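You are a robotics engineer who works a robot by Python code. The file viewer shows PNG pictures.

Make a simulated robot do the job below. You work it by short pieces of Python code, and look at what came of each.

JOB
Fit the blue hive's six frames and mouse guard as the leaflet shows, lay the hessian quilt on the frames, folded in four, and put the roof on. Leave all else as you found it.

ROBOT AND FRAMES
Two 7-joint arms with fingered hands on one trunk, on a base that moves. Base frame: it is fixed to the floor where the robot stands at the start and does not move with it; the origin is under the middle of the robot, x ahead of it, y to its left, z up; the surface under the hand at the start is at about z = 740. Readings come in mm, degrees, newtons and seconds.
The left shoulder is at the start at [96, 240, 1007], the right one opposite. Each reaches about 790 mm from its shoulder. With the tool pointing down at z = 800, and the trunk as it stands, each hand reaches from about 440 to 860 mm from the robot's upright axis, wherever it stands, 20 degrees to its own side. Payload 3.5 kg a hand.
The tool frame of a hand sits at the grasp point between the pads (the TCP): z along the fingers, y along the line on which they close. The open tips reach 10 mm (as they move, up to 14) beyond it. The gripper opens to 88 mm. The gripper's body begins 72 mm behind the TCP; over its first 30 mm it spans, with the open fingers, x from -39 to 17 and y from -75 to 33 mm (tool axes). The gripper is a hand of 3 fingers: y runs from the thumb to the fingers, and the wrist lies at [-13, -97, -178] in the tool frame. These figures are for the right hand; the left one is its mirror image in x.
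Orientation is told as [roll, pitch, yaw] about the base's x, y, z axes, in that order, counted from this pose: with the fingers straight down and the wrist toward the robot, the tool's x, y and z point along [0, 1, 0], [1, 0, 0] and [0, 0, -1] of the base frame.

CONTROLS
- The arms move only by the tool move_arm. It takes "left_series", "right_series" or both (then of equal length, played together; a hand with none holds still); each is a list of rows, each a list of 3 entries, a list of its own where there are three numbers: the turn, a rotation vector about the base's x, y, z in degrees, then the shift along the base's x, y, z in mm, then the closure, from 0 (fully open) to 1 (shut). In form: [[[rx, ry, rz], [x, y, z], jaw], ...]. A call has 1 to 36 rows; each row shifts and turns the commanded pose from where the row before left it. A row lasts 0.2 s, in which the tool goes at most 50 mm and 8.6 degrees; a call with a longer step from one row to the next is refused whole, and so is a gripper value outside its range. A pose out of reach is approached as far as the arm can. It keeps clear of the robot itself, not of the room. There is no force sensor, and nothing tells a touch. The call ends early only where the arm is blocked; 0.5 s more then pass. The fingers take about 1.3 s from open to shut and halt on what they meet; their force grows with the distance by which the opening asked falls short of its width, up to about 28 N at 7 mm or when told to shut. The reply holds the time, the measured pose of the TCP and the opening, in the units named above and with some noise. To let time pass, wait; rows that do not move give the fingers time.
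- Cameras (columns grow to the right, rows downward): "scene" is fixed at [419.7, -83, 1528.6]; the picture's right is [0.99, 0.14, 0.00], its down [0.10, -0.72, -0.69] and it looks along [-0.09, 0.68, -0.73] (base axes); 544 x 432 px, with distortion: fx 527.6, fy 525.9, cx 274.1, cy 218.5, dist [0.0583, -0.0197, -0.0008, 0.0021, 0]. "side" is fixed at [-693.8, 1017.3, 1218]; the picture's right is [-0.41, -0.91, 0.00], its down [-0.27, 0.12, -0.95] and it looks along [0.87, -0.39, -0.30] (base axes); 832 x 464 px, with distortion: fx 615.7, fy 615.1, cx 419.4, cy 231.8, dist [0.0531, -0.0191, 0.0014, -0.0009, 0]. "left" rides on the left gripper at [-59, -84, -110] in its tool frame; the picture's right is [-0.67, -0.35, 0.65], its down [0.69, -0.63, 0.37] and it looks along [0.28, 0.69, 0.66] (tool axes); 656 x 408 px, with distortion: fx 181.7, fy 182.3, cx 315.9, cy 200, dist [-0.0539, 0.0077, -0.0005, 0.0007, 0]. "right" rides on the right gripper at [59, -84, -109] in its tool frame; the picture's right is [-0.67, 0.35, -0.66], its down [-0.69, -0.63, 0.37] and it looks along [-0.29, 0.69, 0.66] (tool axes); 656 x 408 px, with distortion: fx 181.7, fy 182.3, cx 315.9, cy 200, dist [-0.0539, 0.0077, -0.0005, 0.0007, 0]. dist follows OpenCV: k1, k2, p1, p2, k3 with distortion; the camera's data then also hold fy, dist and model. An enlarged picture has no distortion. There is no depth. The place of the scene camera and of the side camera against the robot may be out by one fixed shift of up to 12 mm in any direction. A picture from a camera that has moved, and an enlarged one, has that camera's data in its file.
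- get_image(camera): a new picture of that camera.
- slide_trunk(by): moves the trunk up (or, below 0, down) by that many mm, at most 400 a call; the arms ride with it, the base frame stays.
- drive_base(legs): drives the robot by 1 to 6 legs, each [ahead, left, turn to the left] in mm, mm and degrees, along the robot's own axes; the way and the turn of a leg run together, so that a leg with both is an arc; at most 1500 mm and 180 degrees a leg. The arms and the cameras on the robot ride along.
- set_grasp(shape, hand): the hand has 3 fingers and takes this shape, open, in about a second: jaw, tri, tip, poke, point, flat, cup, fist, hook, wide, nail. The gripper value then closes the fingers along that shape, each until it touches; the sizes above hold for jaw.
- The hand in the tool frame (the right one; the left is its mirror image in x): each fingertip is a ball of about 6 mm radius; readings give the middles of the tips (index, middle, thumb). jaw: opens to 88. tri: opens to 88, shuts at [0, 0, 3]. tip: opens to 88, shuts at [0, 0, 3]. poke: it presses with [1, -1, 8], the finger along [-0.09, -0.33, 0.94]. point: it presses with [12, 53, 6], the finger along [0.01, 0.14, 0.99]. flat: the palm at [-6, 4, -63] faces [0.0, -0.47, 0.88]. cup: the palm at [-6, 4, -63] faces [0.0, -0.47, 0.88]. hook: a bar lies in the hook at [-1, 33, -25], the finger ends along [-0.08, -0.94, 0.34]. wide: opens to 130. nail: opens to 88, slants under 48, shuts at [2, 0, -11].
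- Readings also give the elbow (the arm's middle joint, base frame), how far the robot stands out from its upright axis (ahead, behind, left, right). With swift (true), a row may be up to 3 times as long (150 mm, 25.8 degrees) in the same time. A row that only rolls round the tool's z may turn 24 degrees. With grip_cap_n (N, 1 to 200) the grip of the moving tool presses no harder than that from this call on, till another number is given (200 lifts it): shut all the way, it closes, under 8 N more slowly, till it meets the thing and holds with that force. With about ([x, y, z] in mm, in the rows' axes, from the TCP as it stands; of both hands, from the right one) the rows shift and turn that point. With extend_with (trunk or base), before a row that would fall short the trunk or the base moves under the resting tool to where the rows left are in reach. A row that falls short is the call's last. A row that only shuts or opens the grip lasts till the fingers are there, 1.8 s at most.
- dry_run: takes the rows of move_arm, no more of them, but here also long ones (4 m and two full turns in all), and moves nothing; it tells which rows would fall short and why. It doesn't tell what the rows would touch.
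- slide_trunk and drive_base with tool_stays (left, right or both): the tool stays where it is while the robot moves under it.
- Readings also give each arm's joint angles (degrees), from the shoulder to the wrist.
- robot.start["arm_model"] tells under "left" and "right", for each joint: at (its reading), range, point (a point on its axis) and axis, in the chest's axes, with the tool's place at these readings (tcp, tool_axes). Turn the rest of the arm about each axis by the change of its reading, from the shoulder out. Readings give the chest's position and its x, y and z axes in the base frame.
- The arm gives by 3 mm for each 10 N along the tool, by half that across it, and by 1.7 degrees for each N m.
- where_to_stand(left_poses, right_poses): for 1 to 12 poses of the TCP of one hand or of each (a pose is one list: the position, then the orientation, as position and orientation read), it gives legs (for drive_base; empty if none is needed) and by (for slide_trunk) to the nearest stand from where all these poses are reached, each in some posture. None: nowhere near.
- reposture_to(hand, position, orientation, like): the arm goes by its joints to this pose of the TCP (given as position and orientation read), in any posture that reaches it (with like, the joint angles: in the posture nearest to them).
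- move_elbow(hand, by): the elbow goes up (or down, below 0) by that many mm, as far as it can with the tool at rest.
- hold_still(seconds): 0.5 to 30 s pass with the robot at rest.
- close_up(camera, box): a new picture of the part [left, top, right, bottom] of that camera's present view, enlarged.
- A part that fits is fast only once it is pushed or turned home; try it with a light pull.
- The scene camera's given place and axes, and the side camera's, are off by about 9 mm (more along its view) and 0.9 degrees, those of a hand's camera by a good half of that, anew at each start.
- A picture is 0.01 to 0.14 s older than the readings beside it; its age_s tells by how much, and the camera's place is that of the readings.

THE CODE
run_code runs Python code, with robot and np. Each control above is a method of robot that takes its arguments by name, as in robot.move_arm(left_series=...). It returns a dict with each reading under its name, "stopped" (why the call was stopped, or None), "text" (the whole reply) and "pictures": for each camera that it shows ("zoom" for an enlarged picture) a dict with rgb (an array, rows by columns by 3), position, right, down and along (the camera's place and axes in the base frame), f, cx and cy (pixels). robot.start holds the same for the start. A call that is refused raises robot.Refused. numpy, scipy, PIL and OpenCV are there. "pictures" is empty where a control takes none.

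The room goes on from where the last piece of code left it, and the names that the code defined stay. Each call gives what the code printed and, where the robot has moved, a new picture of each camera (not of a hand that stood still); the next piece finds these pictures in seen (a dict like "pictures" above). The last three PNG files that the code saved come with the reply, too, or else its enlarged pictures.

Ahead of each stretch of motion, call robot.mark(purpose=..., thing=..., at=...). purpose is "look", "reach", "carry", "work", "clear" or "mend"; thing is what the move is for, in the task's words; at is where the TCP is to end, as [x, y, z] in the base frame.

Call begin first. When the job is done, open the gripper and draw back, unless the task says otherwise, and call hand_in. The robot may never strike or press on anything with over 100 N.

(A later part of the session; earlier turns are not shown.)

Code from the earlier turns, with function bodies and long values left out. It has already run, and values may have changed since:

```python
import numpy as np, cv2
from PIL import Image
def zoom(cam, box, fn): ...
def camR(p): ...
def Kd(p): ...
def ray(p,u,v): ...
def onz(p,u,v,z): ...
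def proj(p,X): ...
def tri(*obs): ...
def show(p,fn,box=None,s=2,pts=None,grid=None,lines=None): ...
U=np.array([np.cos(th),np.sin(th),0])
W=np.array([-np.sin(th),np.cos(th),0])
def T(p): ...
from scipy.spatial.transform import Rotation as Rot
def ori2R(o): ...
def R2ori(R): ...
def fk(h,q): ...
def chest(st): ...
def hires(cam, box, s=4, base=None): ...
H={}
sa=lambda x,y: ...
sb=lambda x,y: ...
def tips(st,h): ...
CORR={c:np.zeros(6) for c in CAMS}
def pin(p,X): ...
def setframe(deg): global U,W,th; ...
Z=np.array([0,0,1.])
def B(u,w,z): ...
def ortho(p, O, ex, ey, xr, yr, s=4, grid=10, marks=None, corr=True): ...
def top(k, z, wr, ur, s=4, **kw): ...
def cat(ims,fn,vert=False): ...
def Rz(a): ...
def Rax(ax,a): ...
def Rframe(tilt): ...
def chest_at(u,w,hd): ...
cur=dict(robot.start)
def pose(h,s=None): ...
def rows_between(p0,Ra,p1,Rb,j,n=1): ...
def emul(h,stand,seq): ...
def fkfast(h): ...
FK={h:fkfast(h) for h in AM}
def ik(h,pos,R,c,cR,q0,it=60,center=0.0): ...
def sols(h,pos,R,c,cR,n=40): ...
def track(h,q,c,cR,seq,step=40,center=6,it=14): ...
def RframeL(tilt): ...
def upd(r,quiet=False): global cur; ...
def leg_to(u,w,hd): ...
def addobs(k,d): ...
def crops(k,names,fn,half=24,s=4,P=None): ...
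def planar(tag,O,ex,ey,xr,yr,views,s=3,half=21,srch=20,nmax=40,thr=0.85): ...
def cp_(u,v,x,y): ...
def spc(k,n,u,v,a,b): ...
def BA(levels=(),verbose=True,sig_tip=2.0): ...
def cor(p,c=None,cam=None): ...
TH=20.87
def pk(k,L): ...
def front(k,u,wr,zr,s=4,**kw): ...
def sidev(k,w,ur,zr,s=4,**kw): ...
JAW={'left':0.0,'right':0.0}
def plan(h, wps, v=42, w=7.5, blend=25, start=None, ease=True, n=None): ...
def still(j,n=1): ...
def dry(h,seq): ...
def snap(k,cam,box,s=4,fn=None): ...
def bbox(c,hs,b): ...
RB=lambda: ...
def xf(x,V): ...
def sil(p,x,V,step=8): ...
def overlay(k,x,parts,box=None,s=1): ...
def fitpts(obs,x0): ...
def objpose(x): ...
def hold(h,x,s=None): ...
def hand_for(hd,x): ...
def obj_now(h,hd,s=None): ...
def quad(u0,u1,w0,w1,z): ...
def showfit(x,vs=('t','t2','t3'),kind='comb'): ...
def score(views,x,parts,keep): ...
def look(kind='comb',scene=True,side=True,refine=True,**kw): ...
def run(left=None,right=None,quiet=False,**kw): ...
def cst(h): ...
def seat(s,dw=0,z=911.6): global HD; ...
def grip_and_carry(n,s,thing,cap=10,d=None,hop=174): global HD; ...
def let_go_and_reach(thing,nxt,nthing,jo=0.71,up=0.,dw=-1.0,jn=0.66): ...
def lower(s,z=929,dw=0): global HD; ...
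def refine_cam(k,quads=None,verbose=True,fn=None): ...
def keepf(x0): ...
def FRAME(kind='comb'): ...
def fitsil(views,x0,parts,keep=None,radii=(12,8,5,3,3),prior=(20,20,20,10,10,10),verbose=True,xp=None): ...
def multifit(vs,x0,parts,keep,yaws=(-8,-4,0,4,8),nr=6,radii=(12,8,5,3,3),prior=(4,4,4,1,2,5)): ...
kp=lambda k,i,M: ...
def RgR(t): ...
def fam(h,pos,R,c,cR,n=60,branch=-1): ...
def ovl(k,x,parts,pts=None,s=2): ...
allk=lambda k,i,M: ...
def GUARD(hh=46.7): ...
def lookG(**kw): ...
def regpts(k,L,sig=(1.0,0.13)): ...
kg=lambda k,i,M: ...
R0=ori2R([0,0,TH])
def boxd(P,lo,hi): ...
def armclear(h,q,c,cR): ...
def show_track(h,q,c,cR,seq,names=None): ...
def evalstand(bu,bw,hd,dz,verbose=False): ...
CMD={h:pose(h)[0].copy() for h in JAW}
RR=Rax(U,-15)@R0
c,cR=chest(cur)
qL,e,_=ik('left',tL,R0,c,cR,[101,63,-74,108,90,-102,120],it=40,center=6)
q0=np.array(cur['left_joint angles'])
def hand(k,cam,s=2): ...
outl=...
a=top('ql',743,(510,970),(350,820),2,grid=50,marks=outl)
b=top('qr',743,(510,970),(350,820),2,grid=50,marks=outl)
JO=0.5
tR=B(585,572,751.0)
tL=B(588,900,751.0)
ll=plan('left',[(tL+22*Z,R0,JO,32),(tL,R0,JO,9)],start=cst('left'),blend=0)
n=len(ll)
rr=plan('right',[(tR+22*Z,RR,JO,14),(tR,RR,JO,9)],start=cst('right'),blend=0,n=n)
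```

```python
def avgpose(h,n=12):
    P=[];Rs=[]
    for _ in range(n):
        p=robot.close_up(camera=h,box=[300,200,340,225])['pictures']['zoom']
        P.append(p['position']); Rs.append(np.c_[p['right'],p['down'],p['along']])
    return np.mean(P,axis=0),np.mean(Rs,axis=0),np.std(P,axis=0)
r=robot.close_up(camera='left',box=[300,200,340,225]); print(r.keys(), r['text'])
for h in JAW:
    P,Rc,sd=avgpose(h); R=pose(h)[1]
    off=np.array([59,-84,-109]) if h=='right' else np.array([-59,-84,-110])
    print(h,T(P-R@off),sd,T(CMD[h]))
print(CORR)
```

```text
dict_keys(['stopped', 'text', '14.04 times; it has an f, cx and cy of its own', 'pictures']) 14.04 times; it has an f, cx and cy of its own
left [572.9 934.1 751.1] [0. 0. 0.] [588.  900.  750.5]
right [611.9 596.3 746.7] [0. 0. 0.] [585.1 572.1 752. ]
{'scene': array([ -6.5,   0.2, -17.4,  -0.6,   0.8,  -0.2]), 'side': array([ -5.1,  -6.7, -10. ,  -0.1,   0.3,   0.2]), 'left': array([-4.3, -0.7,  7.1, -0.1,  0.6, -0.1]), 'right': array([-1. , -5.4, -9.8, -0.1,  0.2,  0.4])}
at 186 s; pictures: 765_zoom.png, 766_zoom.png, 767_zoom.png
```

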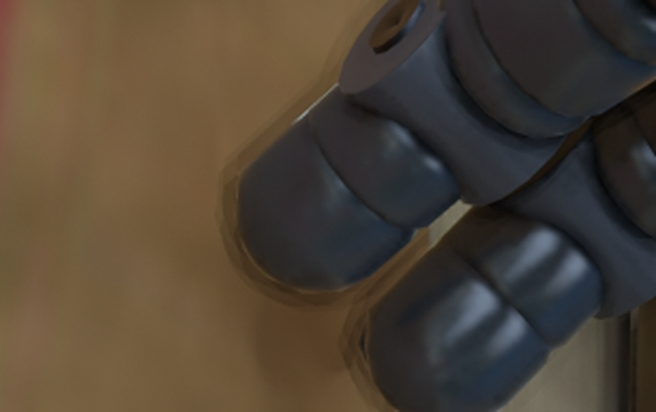

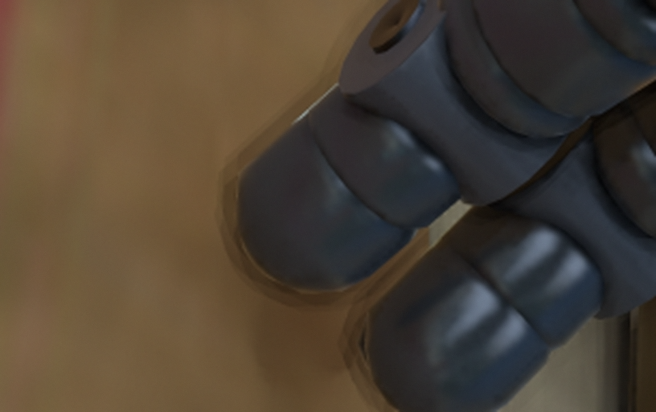

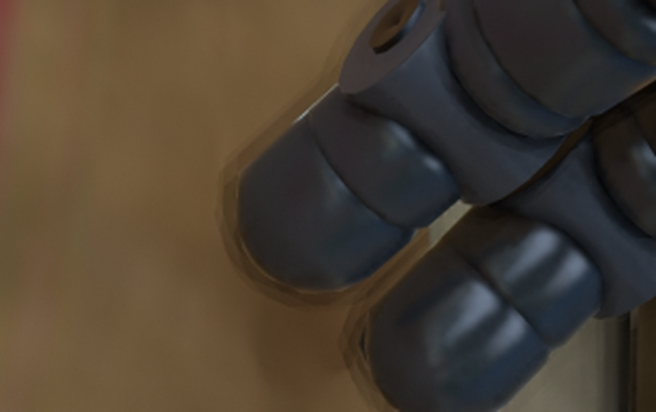

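```python
RD=R0.copy()
R0=np.array([[0,1,0],[1,0,0],[0,0,-1]],float).T
print(np.round(RD-ori2R([0,0,TH]),4))
RR=Rax(U,-15)@RD; RW=ori2R([0,0,TH+90]); RWL=ori2R([0,0,TH-90])
for h in JAW:
    P,Rc,sd=avgpose(h,1); R=pose(h)[1]
    off=np.array([59,-84,-109]) if h=='right' else np.array([-59,-84,-110])
    print(h,T(P-R@off),T(CMD[h]),[np.round(T(x),1).tolist() for x in tips(cur,h)], R2ori(R))
print(R2ori(RR),R2ori(RD))
for nm in ['c','R','W','U','Z','H','S','T','B']: print(nm,type(globals()[nm]))
Image.new('RGB',(8,8)).save('a.png')
```

```text
[[0. 0. 0.]
 [0. 0. 0.]
 [0. 0. 0.]]
left [588.6 900.3 751. ] [588.  900.  750.5] [[612.2, 885.7, 746.4], [617.1, 898.0, 746.2], [560.6, 910.4, 746.3]] [-0.1  0.2  0.3]
right [585.3 571.3 753.4] [585.1 572.1 752. ] [[613.5, 566.1, 753.4], [608.3, 553.8, 756.3], [559.0, 581.4, 750.2]] [-13.9  -5.1   0.4]
[-15.    0.   20.9] [ 0.   0.  20.9]
c <class 'numpy.ndarray'>
R <class 'numpy.ndarray'>
W <class 'numpy.ndarray'>
U <class 'numpy.ndarray'>
Z <class 'numpy.ndarray'>
H <class 'dict'>
S <class 'dict'>
T <class 'function'>
B <class 'function'>
at 186 s; pictures: a.png
```

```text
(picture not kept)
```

```python
tR=B(585,572,748.5); tL=B(588,900,748.5)
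CMD['right']=B(585.2,571.8,753.3); CMD['left']=B(588.2,900.1,750.5)
robot.mark(purpose='mend',thing='hessian quilt',at=tR.tolist())
def two(wl,wr,**kw):
    a=plan('left',wl,start=cst('left'),**kw); b=plan('right',wr,start=cst('right'),**kw); n=max(len(a),len(b))
    for _ in range(5):
        a=plan('left',wl,start=cst('left'),n=n,**kw); b=plan('right',wr,start=cst('right'),n=n,**kw)
        if len(a)==len(b): break
        n=max(len(a),len(b))
    return a,b
def rowsto(h,seq):
    p,R=cst(h); rows=[]
    for q,Rq,j in seq:
        rows.append([np.degrees(Rot.from_matrix(Rq@R.T).as_rotvec()).tolist(),(q-p).tolist(),j]); p,R=q,Rq
    return rows
def mid(Ra,Rb,s): return Rot.from_rotvec(Rot.from_matrix(Rb@Ra.T).as_rotvec()*s).as_matrix()@Ra
Rl,Rr=pose('left')[1],pose('right')[1]
ll=rowsto('left',[(tL+7*Z,mid(Rl,RD,.1),JO),(tL+8*Z,mid(Rl,RD,.45),JO),(tL+8*Z,mid(Rl,RD,.8),JO),(tL+5*Z,RD,JO),(tL,RD,JO)])
rr=rowsto('right',[(tR+8*Z,mid(Rr,RR,.2),JO),(tR+8*Z,mid(Rr,RR,.5),JO),(tR+8*Z,mid(Rr,RR,.8),JO),(tR+5*Z,RR,JO),(tR,RR,JO)])
r=run(left=ll,right=rr)
def state():
    for h in JAW:
        p=robot.get_image(camera=h)['pictures'][h]; R=pose(h)[1]
        off=np.array([59,-84,-109]) if h=='right' else np.array([-59,-84,-110])
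        print(h,'cam-tcp',T(np.array(p['position'])-R@off),'cmd',T(CMD[h]),'tips',[np.round(T(x),1).tolist() for x in tips(cur,h)])
state()
def tipsview(fn='a.png',s=5):
    snap('tr','right',[230,150,400,330],s); snap('tl','left',[250,150,420,330],s)
    cat([Image.fromarray(H['tl']['rgb']),Image.fromarray(H['tr']['rgb'])],fn)
tipsview()
```

```text
stopped: None t 187.8 rows 5 chest [  24.   914.3 1014.7]
  left T [586.7 899.7 750.8] ori [0.0, 0.0, 20.7] gap 44.5 q [89.6, 57.0, -77.6, 106.2, 73.6, -95.5, 123.6] elb [ 445.  1192.1  992.6] 
   tips [[-4.9, 27.7, 2.9], [8.4, 27.9, 3.1], [0.1, -29.3, 3.2]]
  right T [586.5 571.5 751.4] ori [-15.2, -0.4, 20.8] gap 44.2 q [75.1, 37.6, -44.8, 78.2, 57.8, -85.2, 50.3] elb [222.5 494.9 895.1] 
   tips [[4.4, 27.8, 2.6], [-9.0, 28.1, 2.8], [-0.7, -28.9, 3.0]]
left cam-tcp [585.8 900.  750.2] cmd [587.6 899.9 749.2] tips [[614.4, 894.7, 747.9], [614.6, 908.0, 747.7], [557.4, 899.9, 747.6]]
right cam-tcp [586.8 571.1 751.3] cmd [585.4 571.8 749.4] tips [[614.3, 575.0, 747.9], [614.6, 562.0, 751.3], [557.6, 570.0, 748.5]]
at 188 s; pictures: scene, right, left, side, a.png
```

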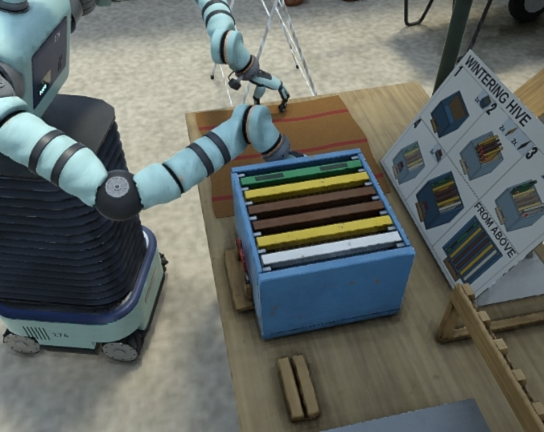

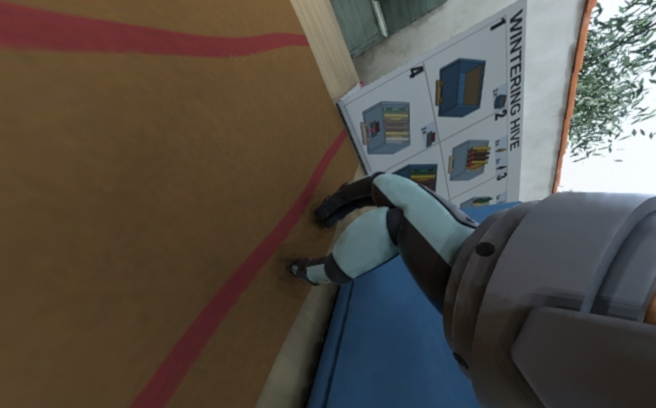

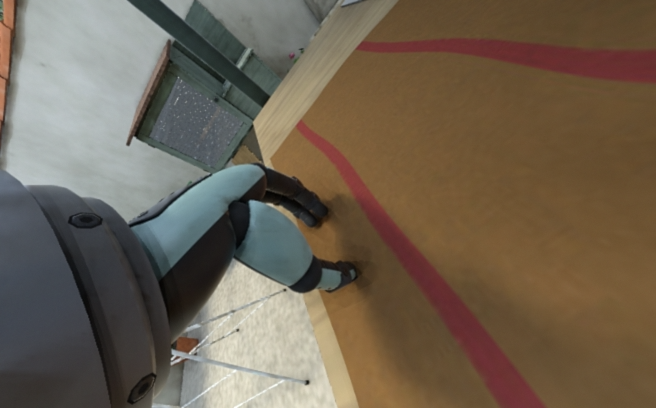

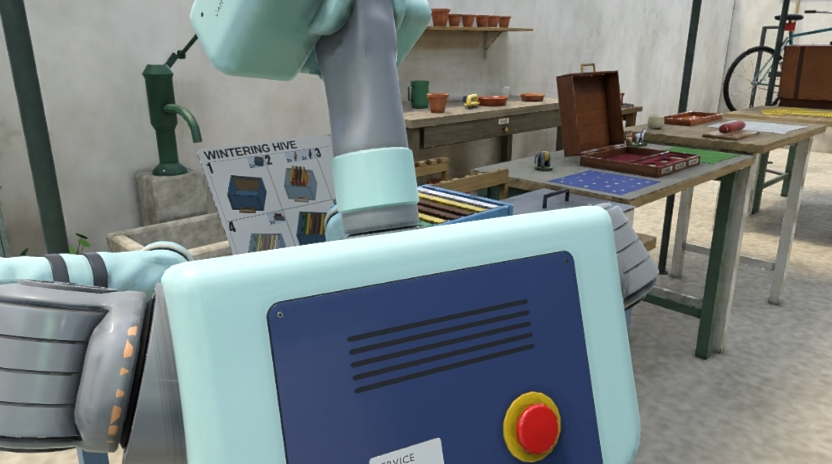

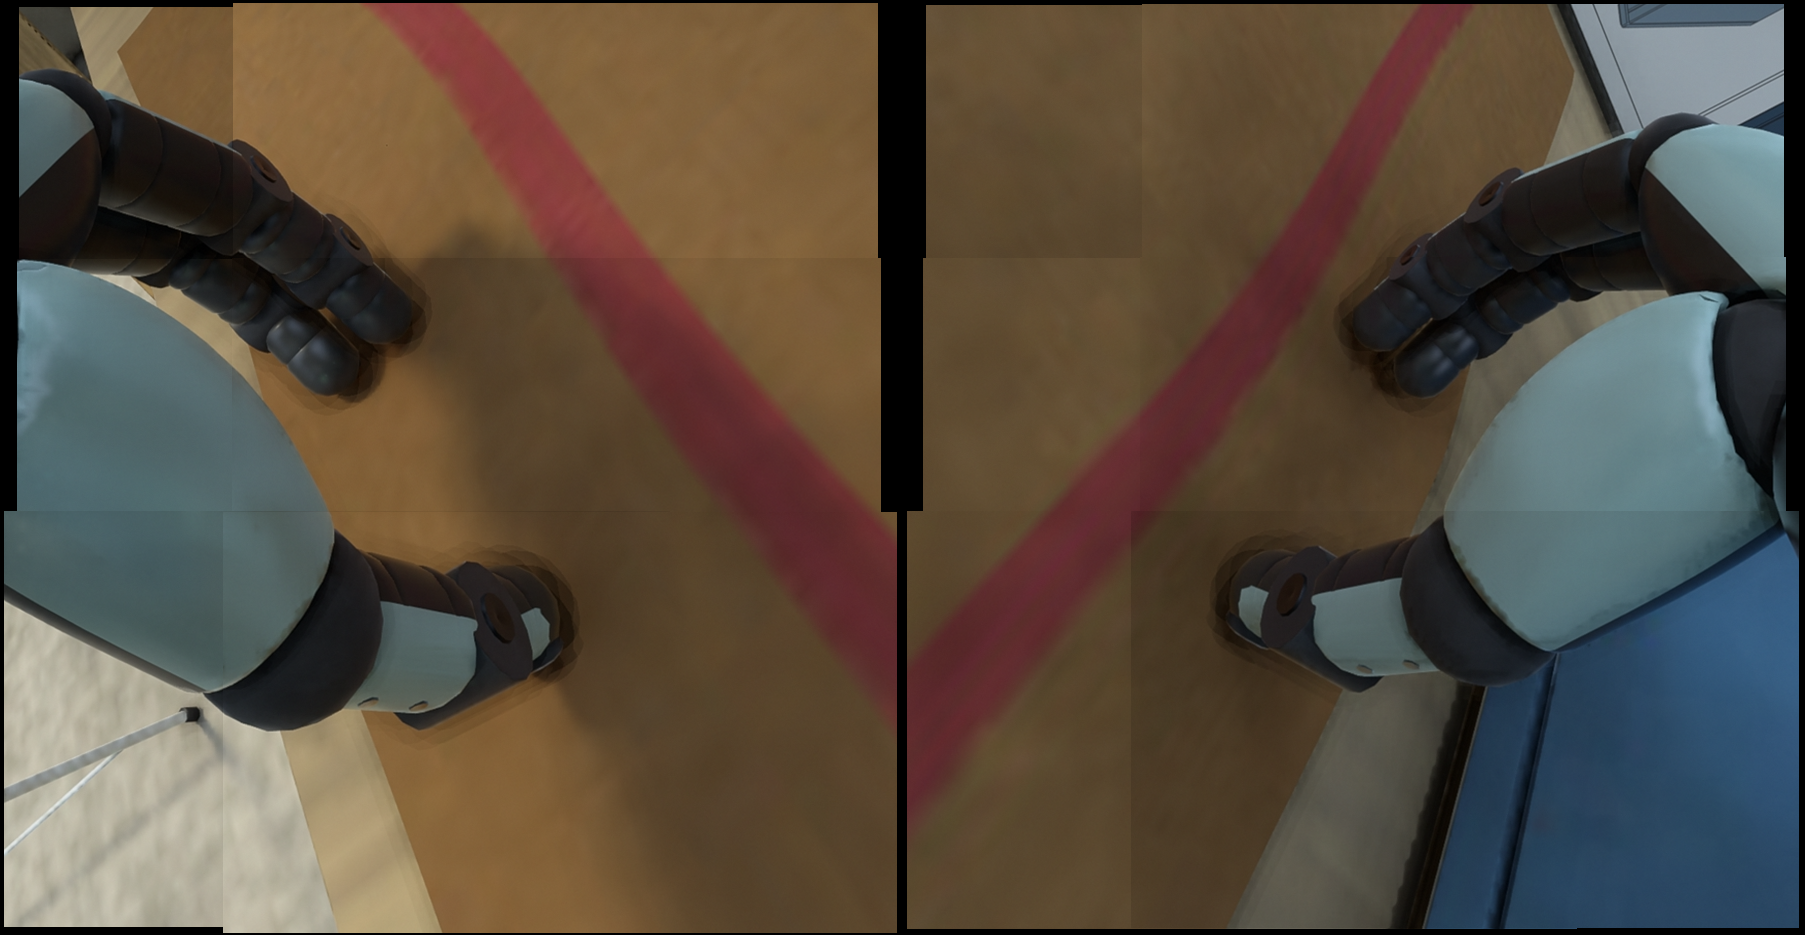

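```python
robot.mark(purpose='work',thing='hessian quilt',at=tR.tolist())
ll=[[[0,0,0],(-1.8*Z+0.8*U).tolist(),JO]]+still(1.0); rr=[[[0,0,0],(-0.3*Z-0.8*U).tolist(),JO]]+still(1.0)
r=run(left=ll,right=rr,grip_cap_n=200); JAW['left']=JAW['right']=1.0
state(); tipsview()
```

```text
stopped: None t 188.9 rows 2 chest [  23.5  914.4 1014.5]
  left T [585.3 898.6 749.2] ori [-0.1, 0.1, 20.7] gap 29.8 q [89.6, 56.9, -77.5, 105.8, 73.7, -95.3, 123.3] elb [ 447.  1193.   987.2] 
   tips [[-4.6, 19.6, 2.2], [8.7, 18.5, 2.2], [0.7, -24.3, 2.9]]
  right T [586.  571.3 751.4] ori [-15.1, -0.7, 20.8] gap 31.7 q [74.9, 37.7, -44.8, 78.6, 57.6, -85.1, 50.5] elb [220.5 495.1 898.1] 
   tips [[3.8, 28.9, 2.6], [-9.8, 17.3, 3.2], [0.4, -21.1, 2.1]]
left cam-tcp [586.6 899.1 750.6] cmd [587.5 899.5 747.9] tips [[604.9, 894.0, 747.0], [603.9, 907.3, 747.0], [561.0, 899.4, 746.3]]
right cam-tcp [585.5 571.9 751.8] cmd [585.  571.7 749.8] tips [[614.9, 574.3, 748.3], [603.3, 561.0, 751.1], [564.9, 571.2, 749.0]]
at 191 s; pictures: scene, right, left, side, a.png
```

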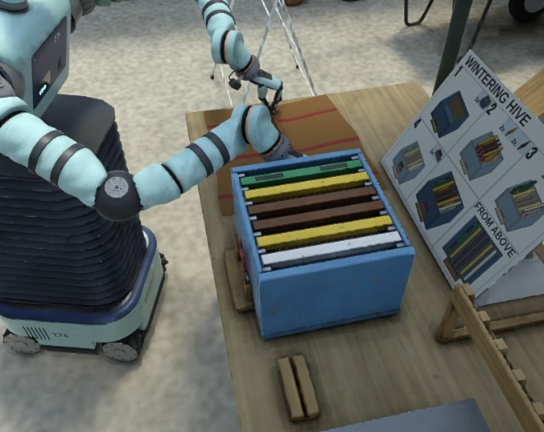

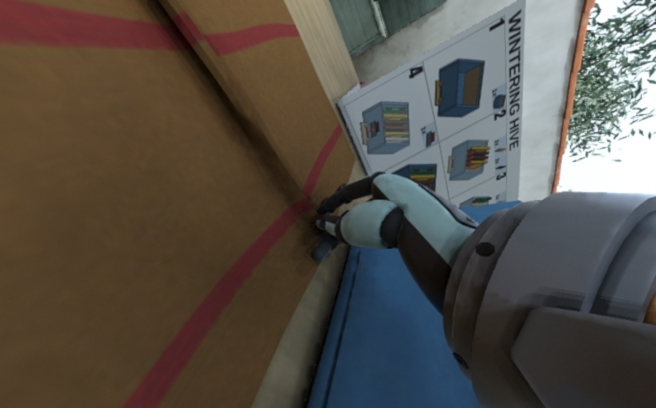

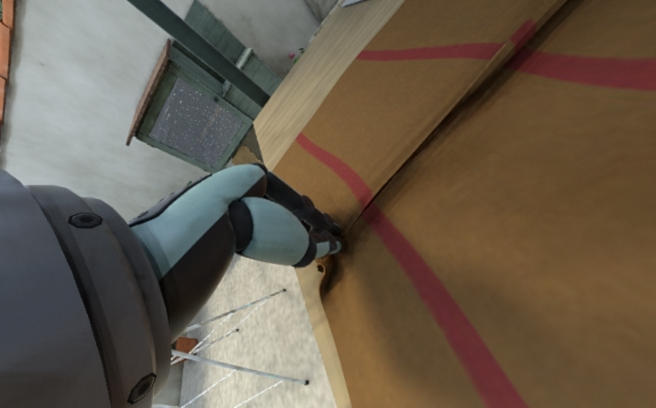

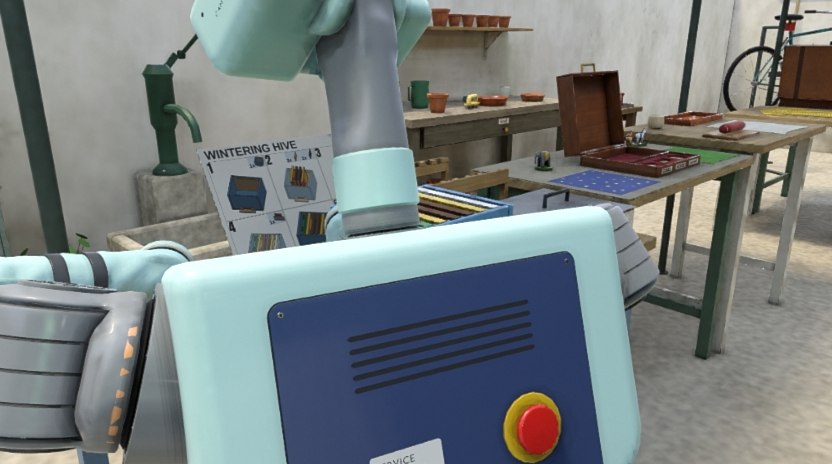

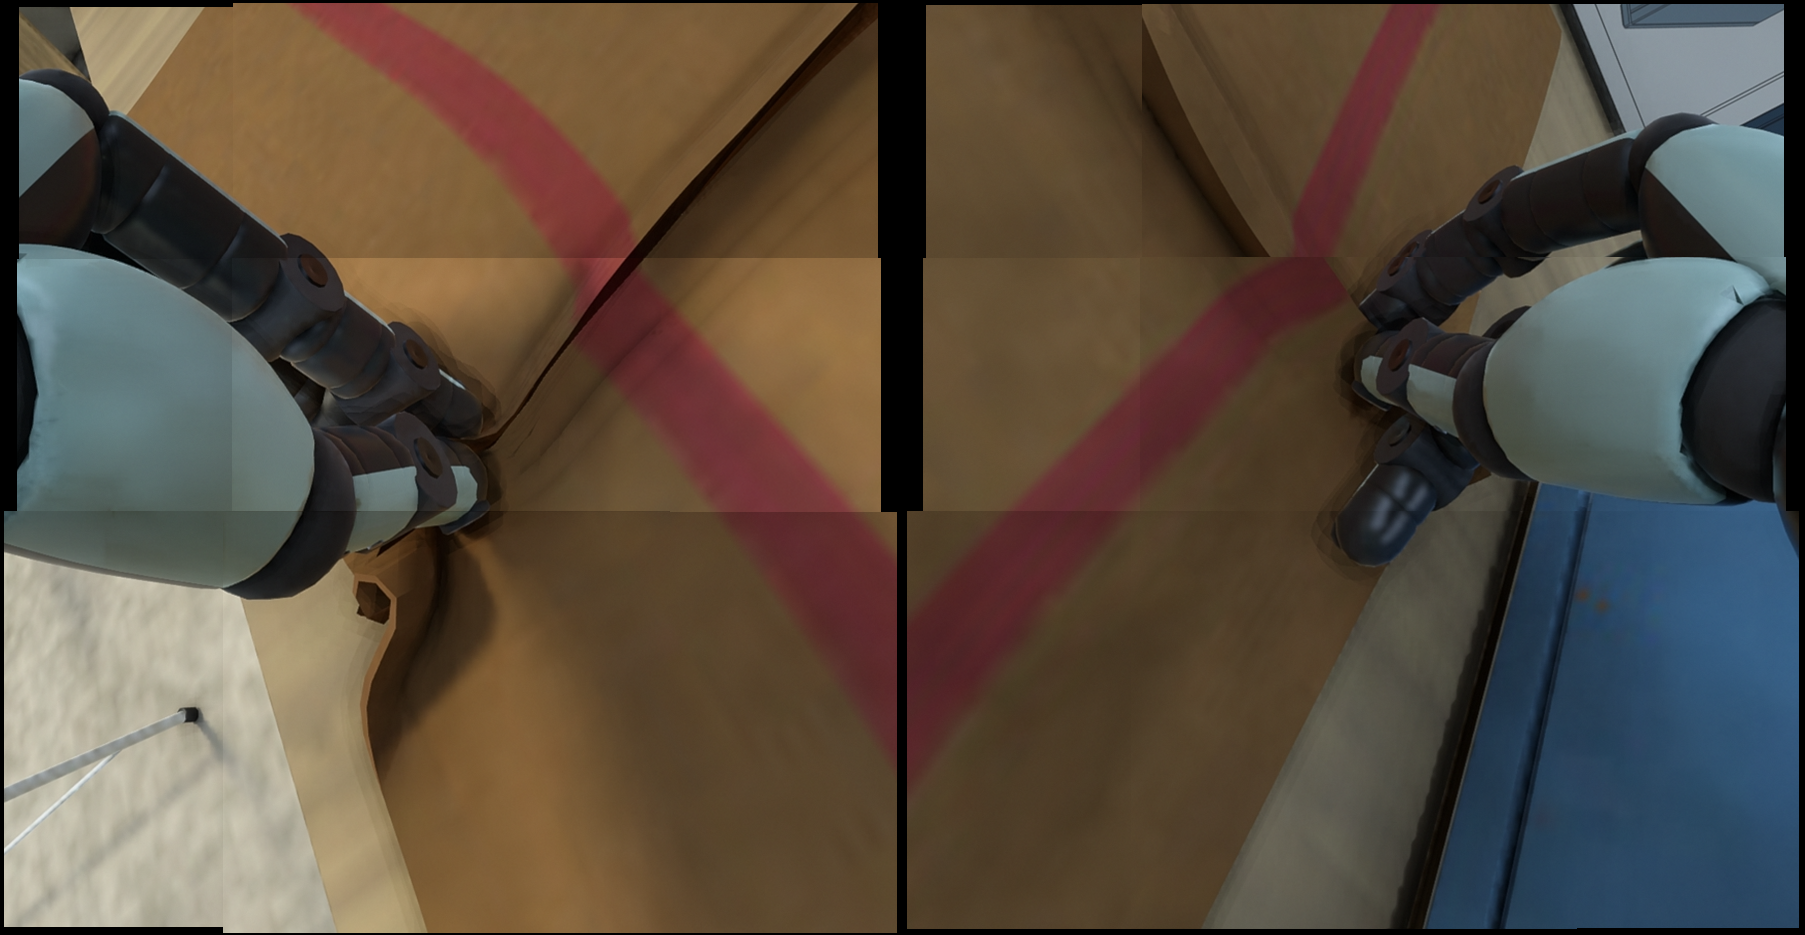

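```python
robot.mark(purpose='work',thing='hessian quilt',at=B(600,572,960).tolist())
ll=[[[0,0,0],(dz*Z).tolist(),1.0] for dz in (4,8,12,14,12)]; rr=[list(a) for a in ll]
r=run(left=ll,right=rr)
state(); tipsview()
```

```text
stopped: None t 193.6 rows 5 chest [  25.7  913.7 1015. ]
  left T [586.2 900.4 798.3] ori [0.0, 0.2, 20.7] gap 0.2 q [94.5, 59.8, -75.3, 108.7, 81.6, -99.9, 123.2] elb [ 446.6 1199.7 1015.4] 
   tips [[-5.8, 2.5, 4.0], [8.8, -0.8, 2.4], [-0.7, -5.8, 3.0]]
  right T [586.2 573.8 795.9] ori [-15.0, 0.0, 20.8] gap 0.0 q [78.4, 39.0, -42.4, 80.9, 63.8, -92.9, 52.2] elb [227.9 494.8 915.9] 
   tips [[6.8, 21.9, 3.5], [-8.5, -9.2, -0.2], [1.9, 14.6, -2.2]]
left cam-tcp [586.4 900.6 798.4] cmd [587.1 899.8 798. ] tips [[588.7, 894.6, 794.3], [585.5, 909.2, 795.9], [580.4, 899.7, 795.3]]
right cam-tcp [585.4 572.9 795.4] cmd [585.4 572.3 798.6] tips [[608.1, 579.5, 790.8], [577.0, 565.7, 798.3], [600.8, 576.2, 797.5]]
at 194 s; pictures: scene, right, left, side, a.png
```

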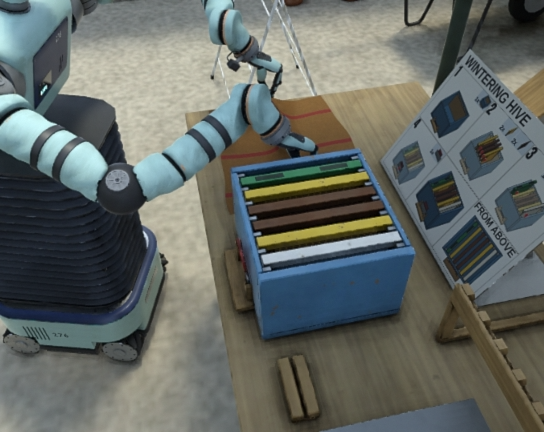

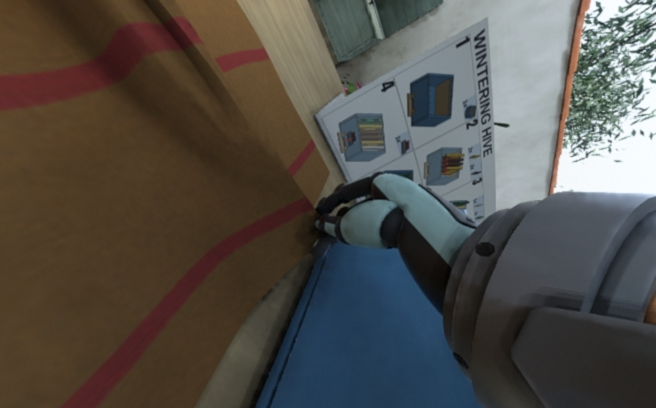

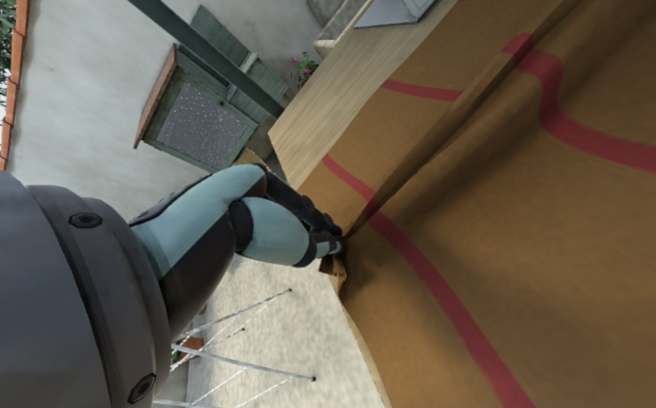

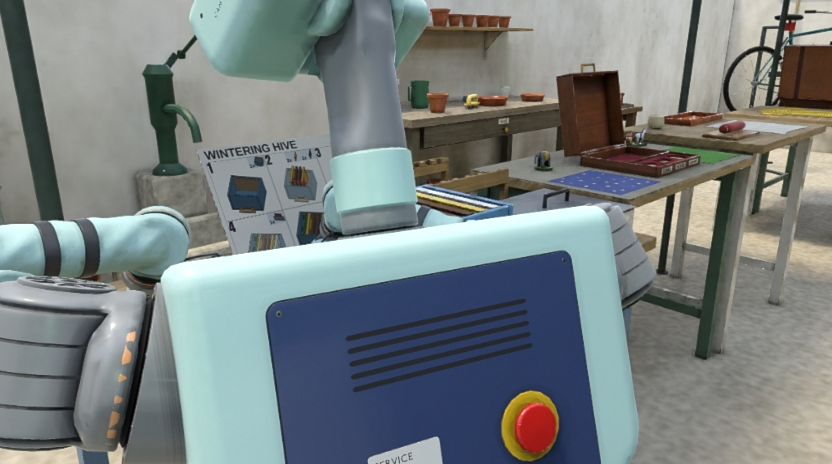

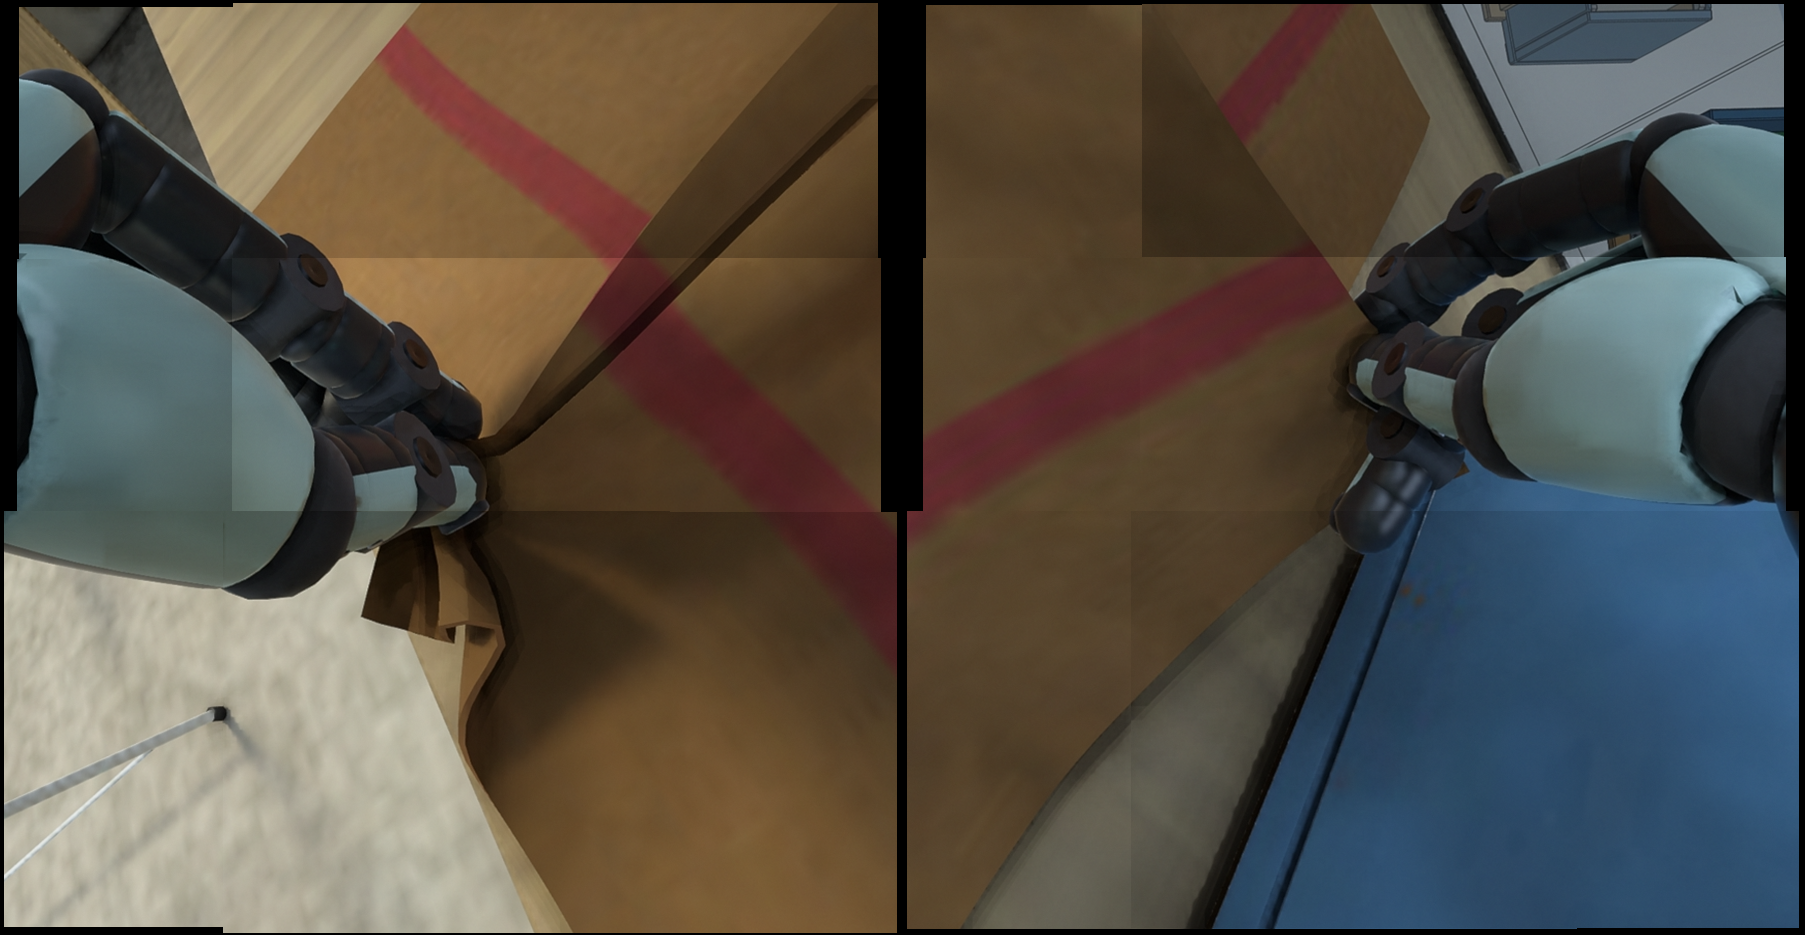

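```python
c,cR=chest(cur)
RRt=Rax(W,-28)@RR; RDt=Rax(W,-28)@RD
print(T(RRt@np.array([0,0,1.])))
show_track('right',cur['right_joint angles'],c,cR,[(B(610,572,900),RR),(B(672,572,962),RR),(B(655,572,928),RR),(B(560,572,838),mid(RR,RRt,.5)),(B(465,572,762),RRt),(B(420,590,800),RRt)]);
show_track('left',cur['left_joint angles'],c,cR,[(B(625,901,900),RD),(B(692,901,962),RD),(B(675,901,928),RD),(B(580,901,838),mid(RD,RDt,.5)),(B(485,901,766),RDt),(B(440,901,800),RDt)]);
print(dry('right',[(B(610,572,900),RR),(B(672,572,962),RR),(B(655,572,928),RR),(B(560,572,838),mid(RR,RRt,.5)),(B(465,572,762),RRt),(B(420,590,800),RRt)]))
print(dry('left',[(B(625,901,900),RD),(B(692,901,962),RD),(B(675,901,928),RD),(B(580,901,838),mid(RD,RDt,.5)),(B(485,901,766),RDt),(B(440,901,800),RDt)]))
```

```text
[ 0.5 -0.3 -0.9]
   r 0 [92, 38, -42, 71, 74, -99, 49] e0.0 mg61(J2) hive fa130 hd108 elb [261, 508, 979]
   r 1 [111, 25, -42, 31, 72, -87, 28] e0.0 mg29(J4) hive fa196 hd157 elb [300, 594, 1056]
   r 2 [102, 30, -43, 48, 72, -91, 37] e0.0 mg46(J4) hive fa157 hd129 elb [289, 555, 1018]
   r 3 [75, 50, -45, 99, 56, -86, 63] e0.0 mg44(J4) hive fa104 hd79 elb [192, 447, 924]
   r 4 [48, 58, -44, 122, 21, -76, 79] e0.0 mg21(J4) hive fa165 hd82 elb [81, 417, 861]
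   r 5 [45, 59, -39, 136, 28, -88, 81] e0.0 mg8(J4) hive fa212 hd118 elb [65, 411, 863]
   l 0 [105, 61, -72, 99, 94, -102, 112] e0.0 mg45(J4) hive fa441 hd414 elb [446, 1189, 1065]
   l 1 [110, 56, -69, 76, 97, -101, 94] e0.0 mg59(J1) hive fa468 hd430 elb [449, 1155, 1083]
   l 2 [107, 58, -71, 84, 94, -99, 100] e0.0 mg60(J4) hive fa452 hd420 elb [449, 1168, 1071]
   l 3 [98, 61, -79, 118, 73, -109, 136] e0.0 mg26(J4) hive fa416 hd407 elb [446, 1197, 1032]
   l 4 [66, 45, -69, 131, 57, -151, 158] e0.0 mg12(J4) hive fa424 hd407 elb [410, 1185, 866]
   l 5 [41, 22, -46, 139, 28, -152, 119] e0.0 mg5(J4) hive fa438 hd410 elb [299, 1145, 744]
every row is in reach
right fingertips at the last pose, as now bent (base frame): [[199.0, 713.0, 807.0], [176.0, 689.0, 798.0], [192.0, 707.0, 809.0]]
every row is in reach
left fingertips at the last pose, as now bent (base frame): [[96.0, 994.0, 797.0], [88.0, 1007.0, 797.0], [87.0, 996.0, 794.0]]
at 194 s; pictures: scene, side
```

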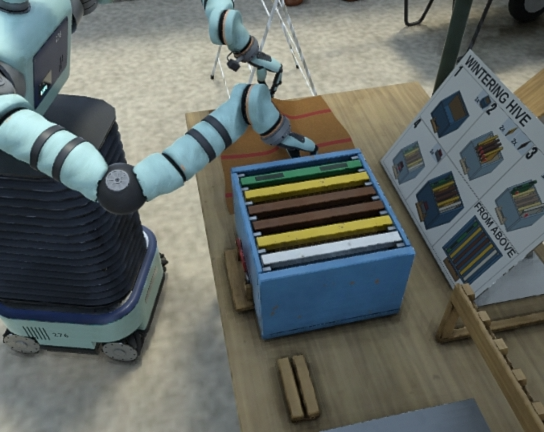

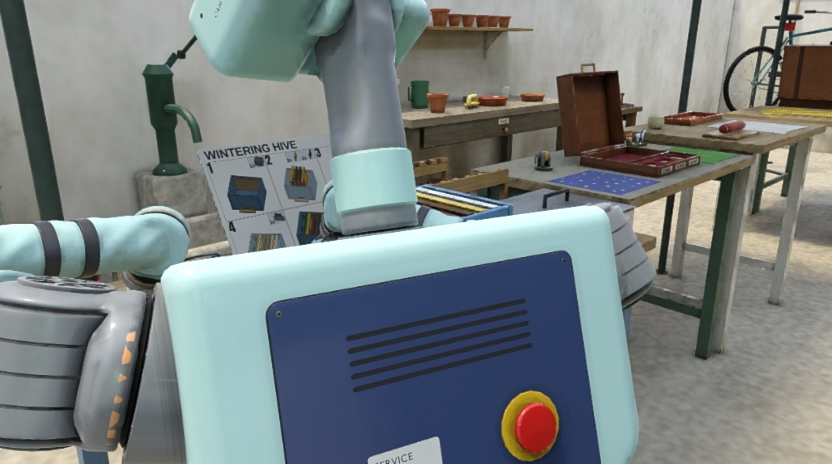

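```python
RRt=Rax(W,-20)@RR; RDt=Rax(W,-20)@RD
robot.mark(purpose='work',thing='hessian quilt',at=B(690,572,958).tolist())
ll,rr=two([(B(625,901,895),mid(RD,RDt,.5),1.0),(B(708,901,965),RDt,1.0)],[(B(610,572,892),mid(RR,RRt,.5),1.0),(B(690,572,960),RRt,1.0)],v=22,blend=60)
print(len(ll)); r=run(left=ll,right=rr)
state()
snap('qc','scene',[200,20,420,200],5); Image.fromarray(H['qc']['rgb']).save('a.png')
```

```text
11
stopped: None t 197.0 rows 11 chest [  26.2  913.7 1014.5]
  left T [705.6 902.  963.9] ori [-0.2, -20.3, 21.2] gap 0.2 q [106.1, 60.2, -69.9, 92.3, 72.5, -96.2, 106.4] elb [ 444.8 1182.9 1068.8] 
   tips [[-6.5, 1.7, 3.3], [9.0, -1.6, 3.0], [0.1, -6.2, 2.9]]
  right T [688.4 572.2 957.3] ori [-15.4, -20.2, 20.8] gap 0.0 q [95.7, 33.4, -38.3, 61.6, 53.1, -76.1, 41.6] elb [276.1 531.5 989.7] 
   tips [[6.8, 21.9, 3.5], [-8.5, -7.6, 0.2], [1.0, 16.0, -2.9]]
left cam-tcp [707.4 902.8 964.8] cmd [707.3 901.3 964.7] tips [[708.4, 895.5, 961.4], [705.1, 911.0, 960.5], [700.8, 902.1, 959.0]]
right cam-tcp [688.9 572.  958.8] cmd [689.5 572.1 959.2] tips [[710.8, 577.8, 960.0], [680.6, 564.0, 956.6], [702.6, 573.9, 965.2]]
at 198 s; pictures: scene, right, left, side, a.png
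```

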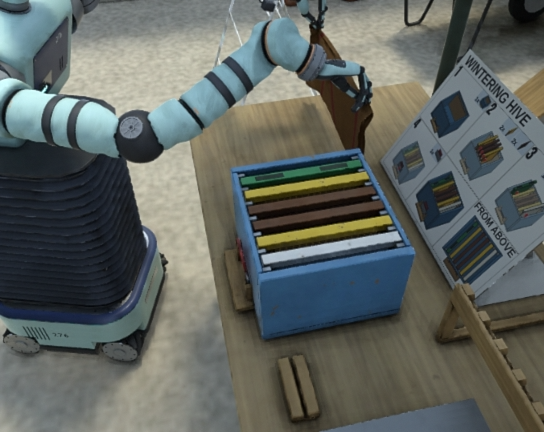

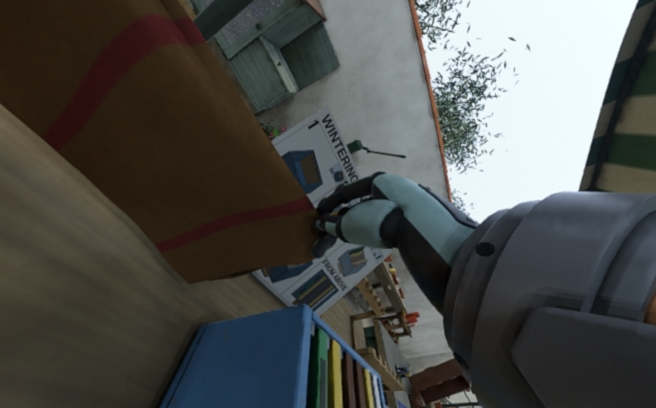

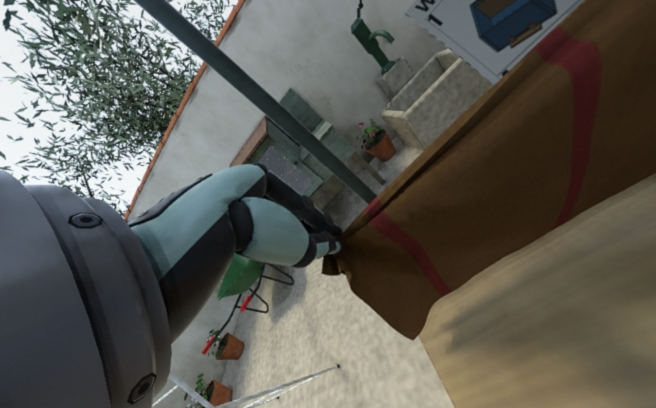

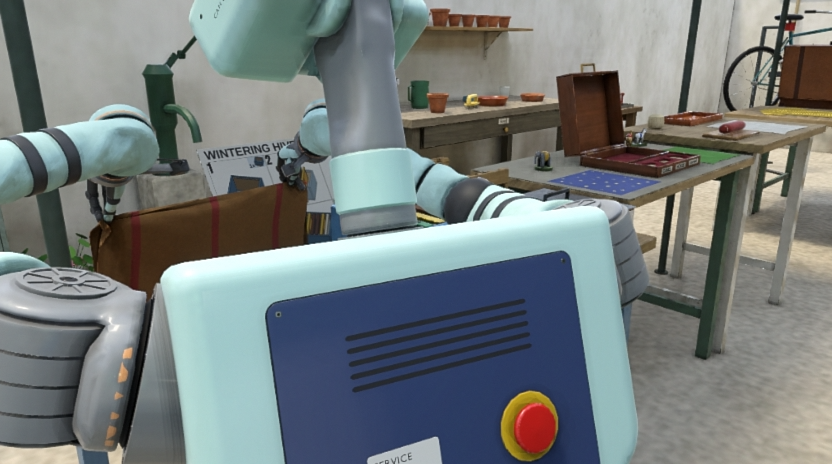

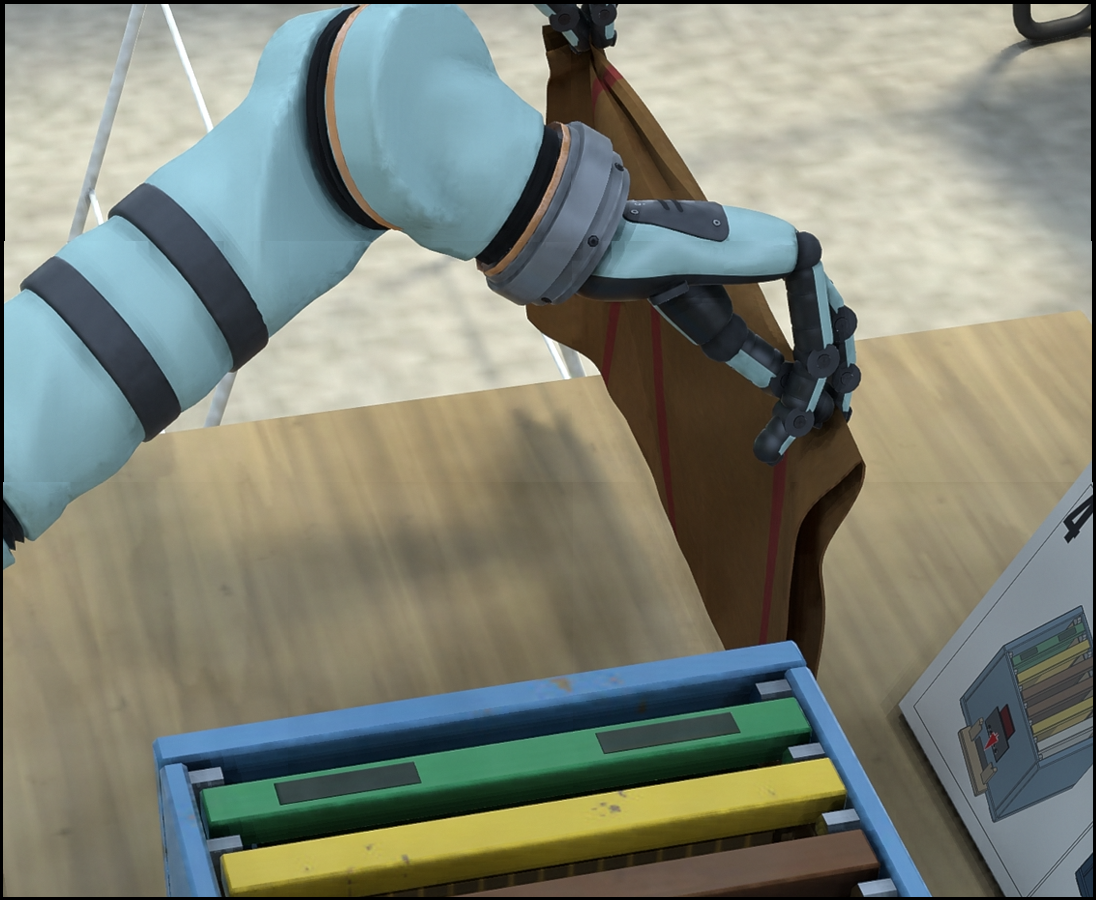

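```python
hand('qr','right'); hand('ql','left'); snap('qs','side',[70,150,330,300],4)
a=front('ql',700,(510,970),(720,990),2,grid=20); b=front('qr',700,(510,970),(720,990),2,grid=20)
cat([a,b],'a.png'); Image.fromarray(H['qs']['rgb']).save('b.png')
snap('e1','right',[130,200,340,320],5); snap('e2','left',[300,210,480,360],5)
from PIL import ImageEnhance
def br(im,g=0.6):
    im=np.asarray(im); return Image.fromarray((255*(im/255.)**g).astype(np.uint8))
cat([br(H['e2']['rgb']),br(H['e1']['rgb'])],'c.png')
```

```text
at 198 s; pictures: a.png, b.png
```

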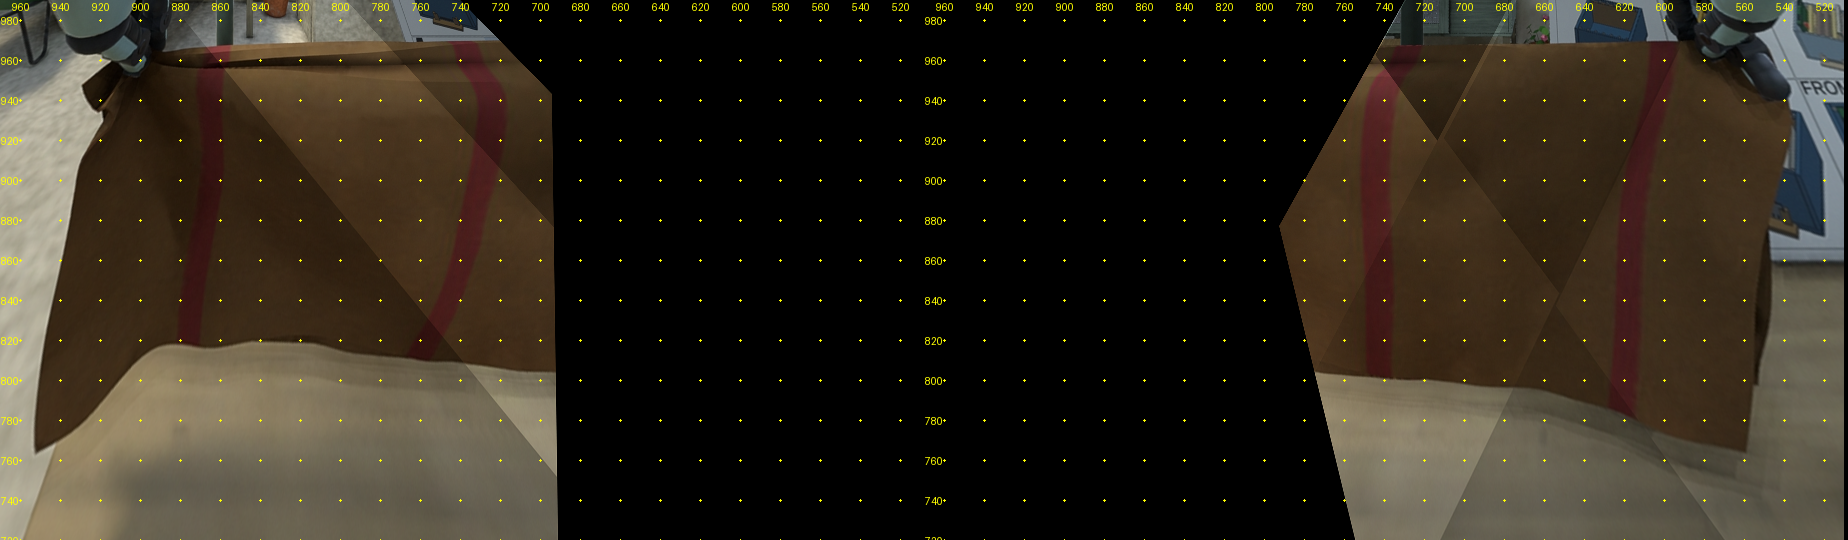

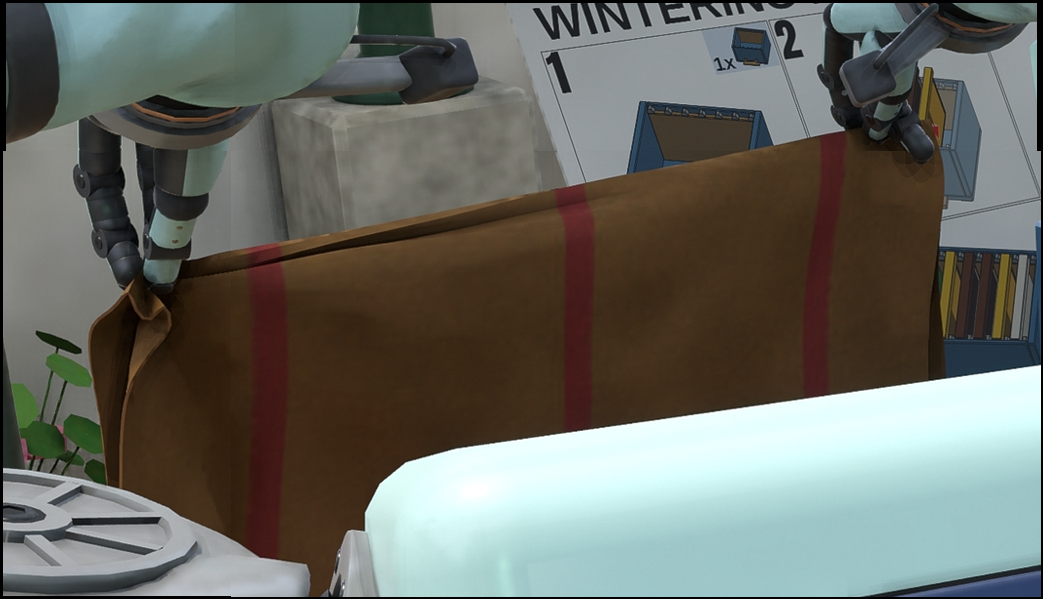

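```python
robot.mark(purpose='work',thing='hessian quilt',at=B(484,572,760).tolist())
ll,rr=two([(B(690,902,925),RDt,1.0),(B(590,902,838),RDt,1.0),(B(502,902,762),RDt,1.0)],[(B(672,572,923),RRt,1.0),(B(572,572,836),RRt,1.0),(B(484,572,760),RRt,1.0)],v=19,blend=20)
print(len(ll)); r=run(left=ll,right=rr)
state()
snap('qc','scene',[180,60,400,230],5); Image.fromarray(H['qc']['rgb']).save('a.png')
```

```text
17
stopped: None t 202.2 rows 17 chest [  24.6  912.4 1014.3]
  left T [501.4 902.7 762.1] ori [0.5, -19.9, 20.3] gap 0.2 q [86.2, 52.8, -84.3, 129.9, 67.9, -133.4, 162.7] elb [ 444.4 1177.7  963.7] 
   tips [[-6.5, 1.7, 3.3], [9.0, -1.6, 3.0], [0.1, -6.2, 2.9]]
  right T [484.9 573.5 759.6] ori [-14.9, -19.8, 21.3] gap 0.0 q [52.1, 52.6, -39.8, 117.0, 35.1, -81.1, 68.6] elb [106.8 433.1 855.7] 
   tips [[6.3, 7.6, 0.3], [-9.3, -11.3, -4.3], [0.5, 22.6, -9.4]]
left cam-tcp [501.  902.  761.6] cmd [501.8 902.2 762. ] tips [[504.1, 896.2, 759.5], [501.0, 911.7, 758.8], [496.5, 902.9, 757.3]]
right cam-tcp [486.3 573.  759.7] cmd [484.3 572.4 759.9] tips [[492.7, 579.5, 760.4], [472.1, 565.5, 761.9], [503.1, 576.5, 775.7]]
at 202 s; pictures: scene, right, left, side, a.png
```

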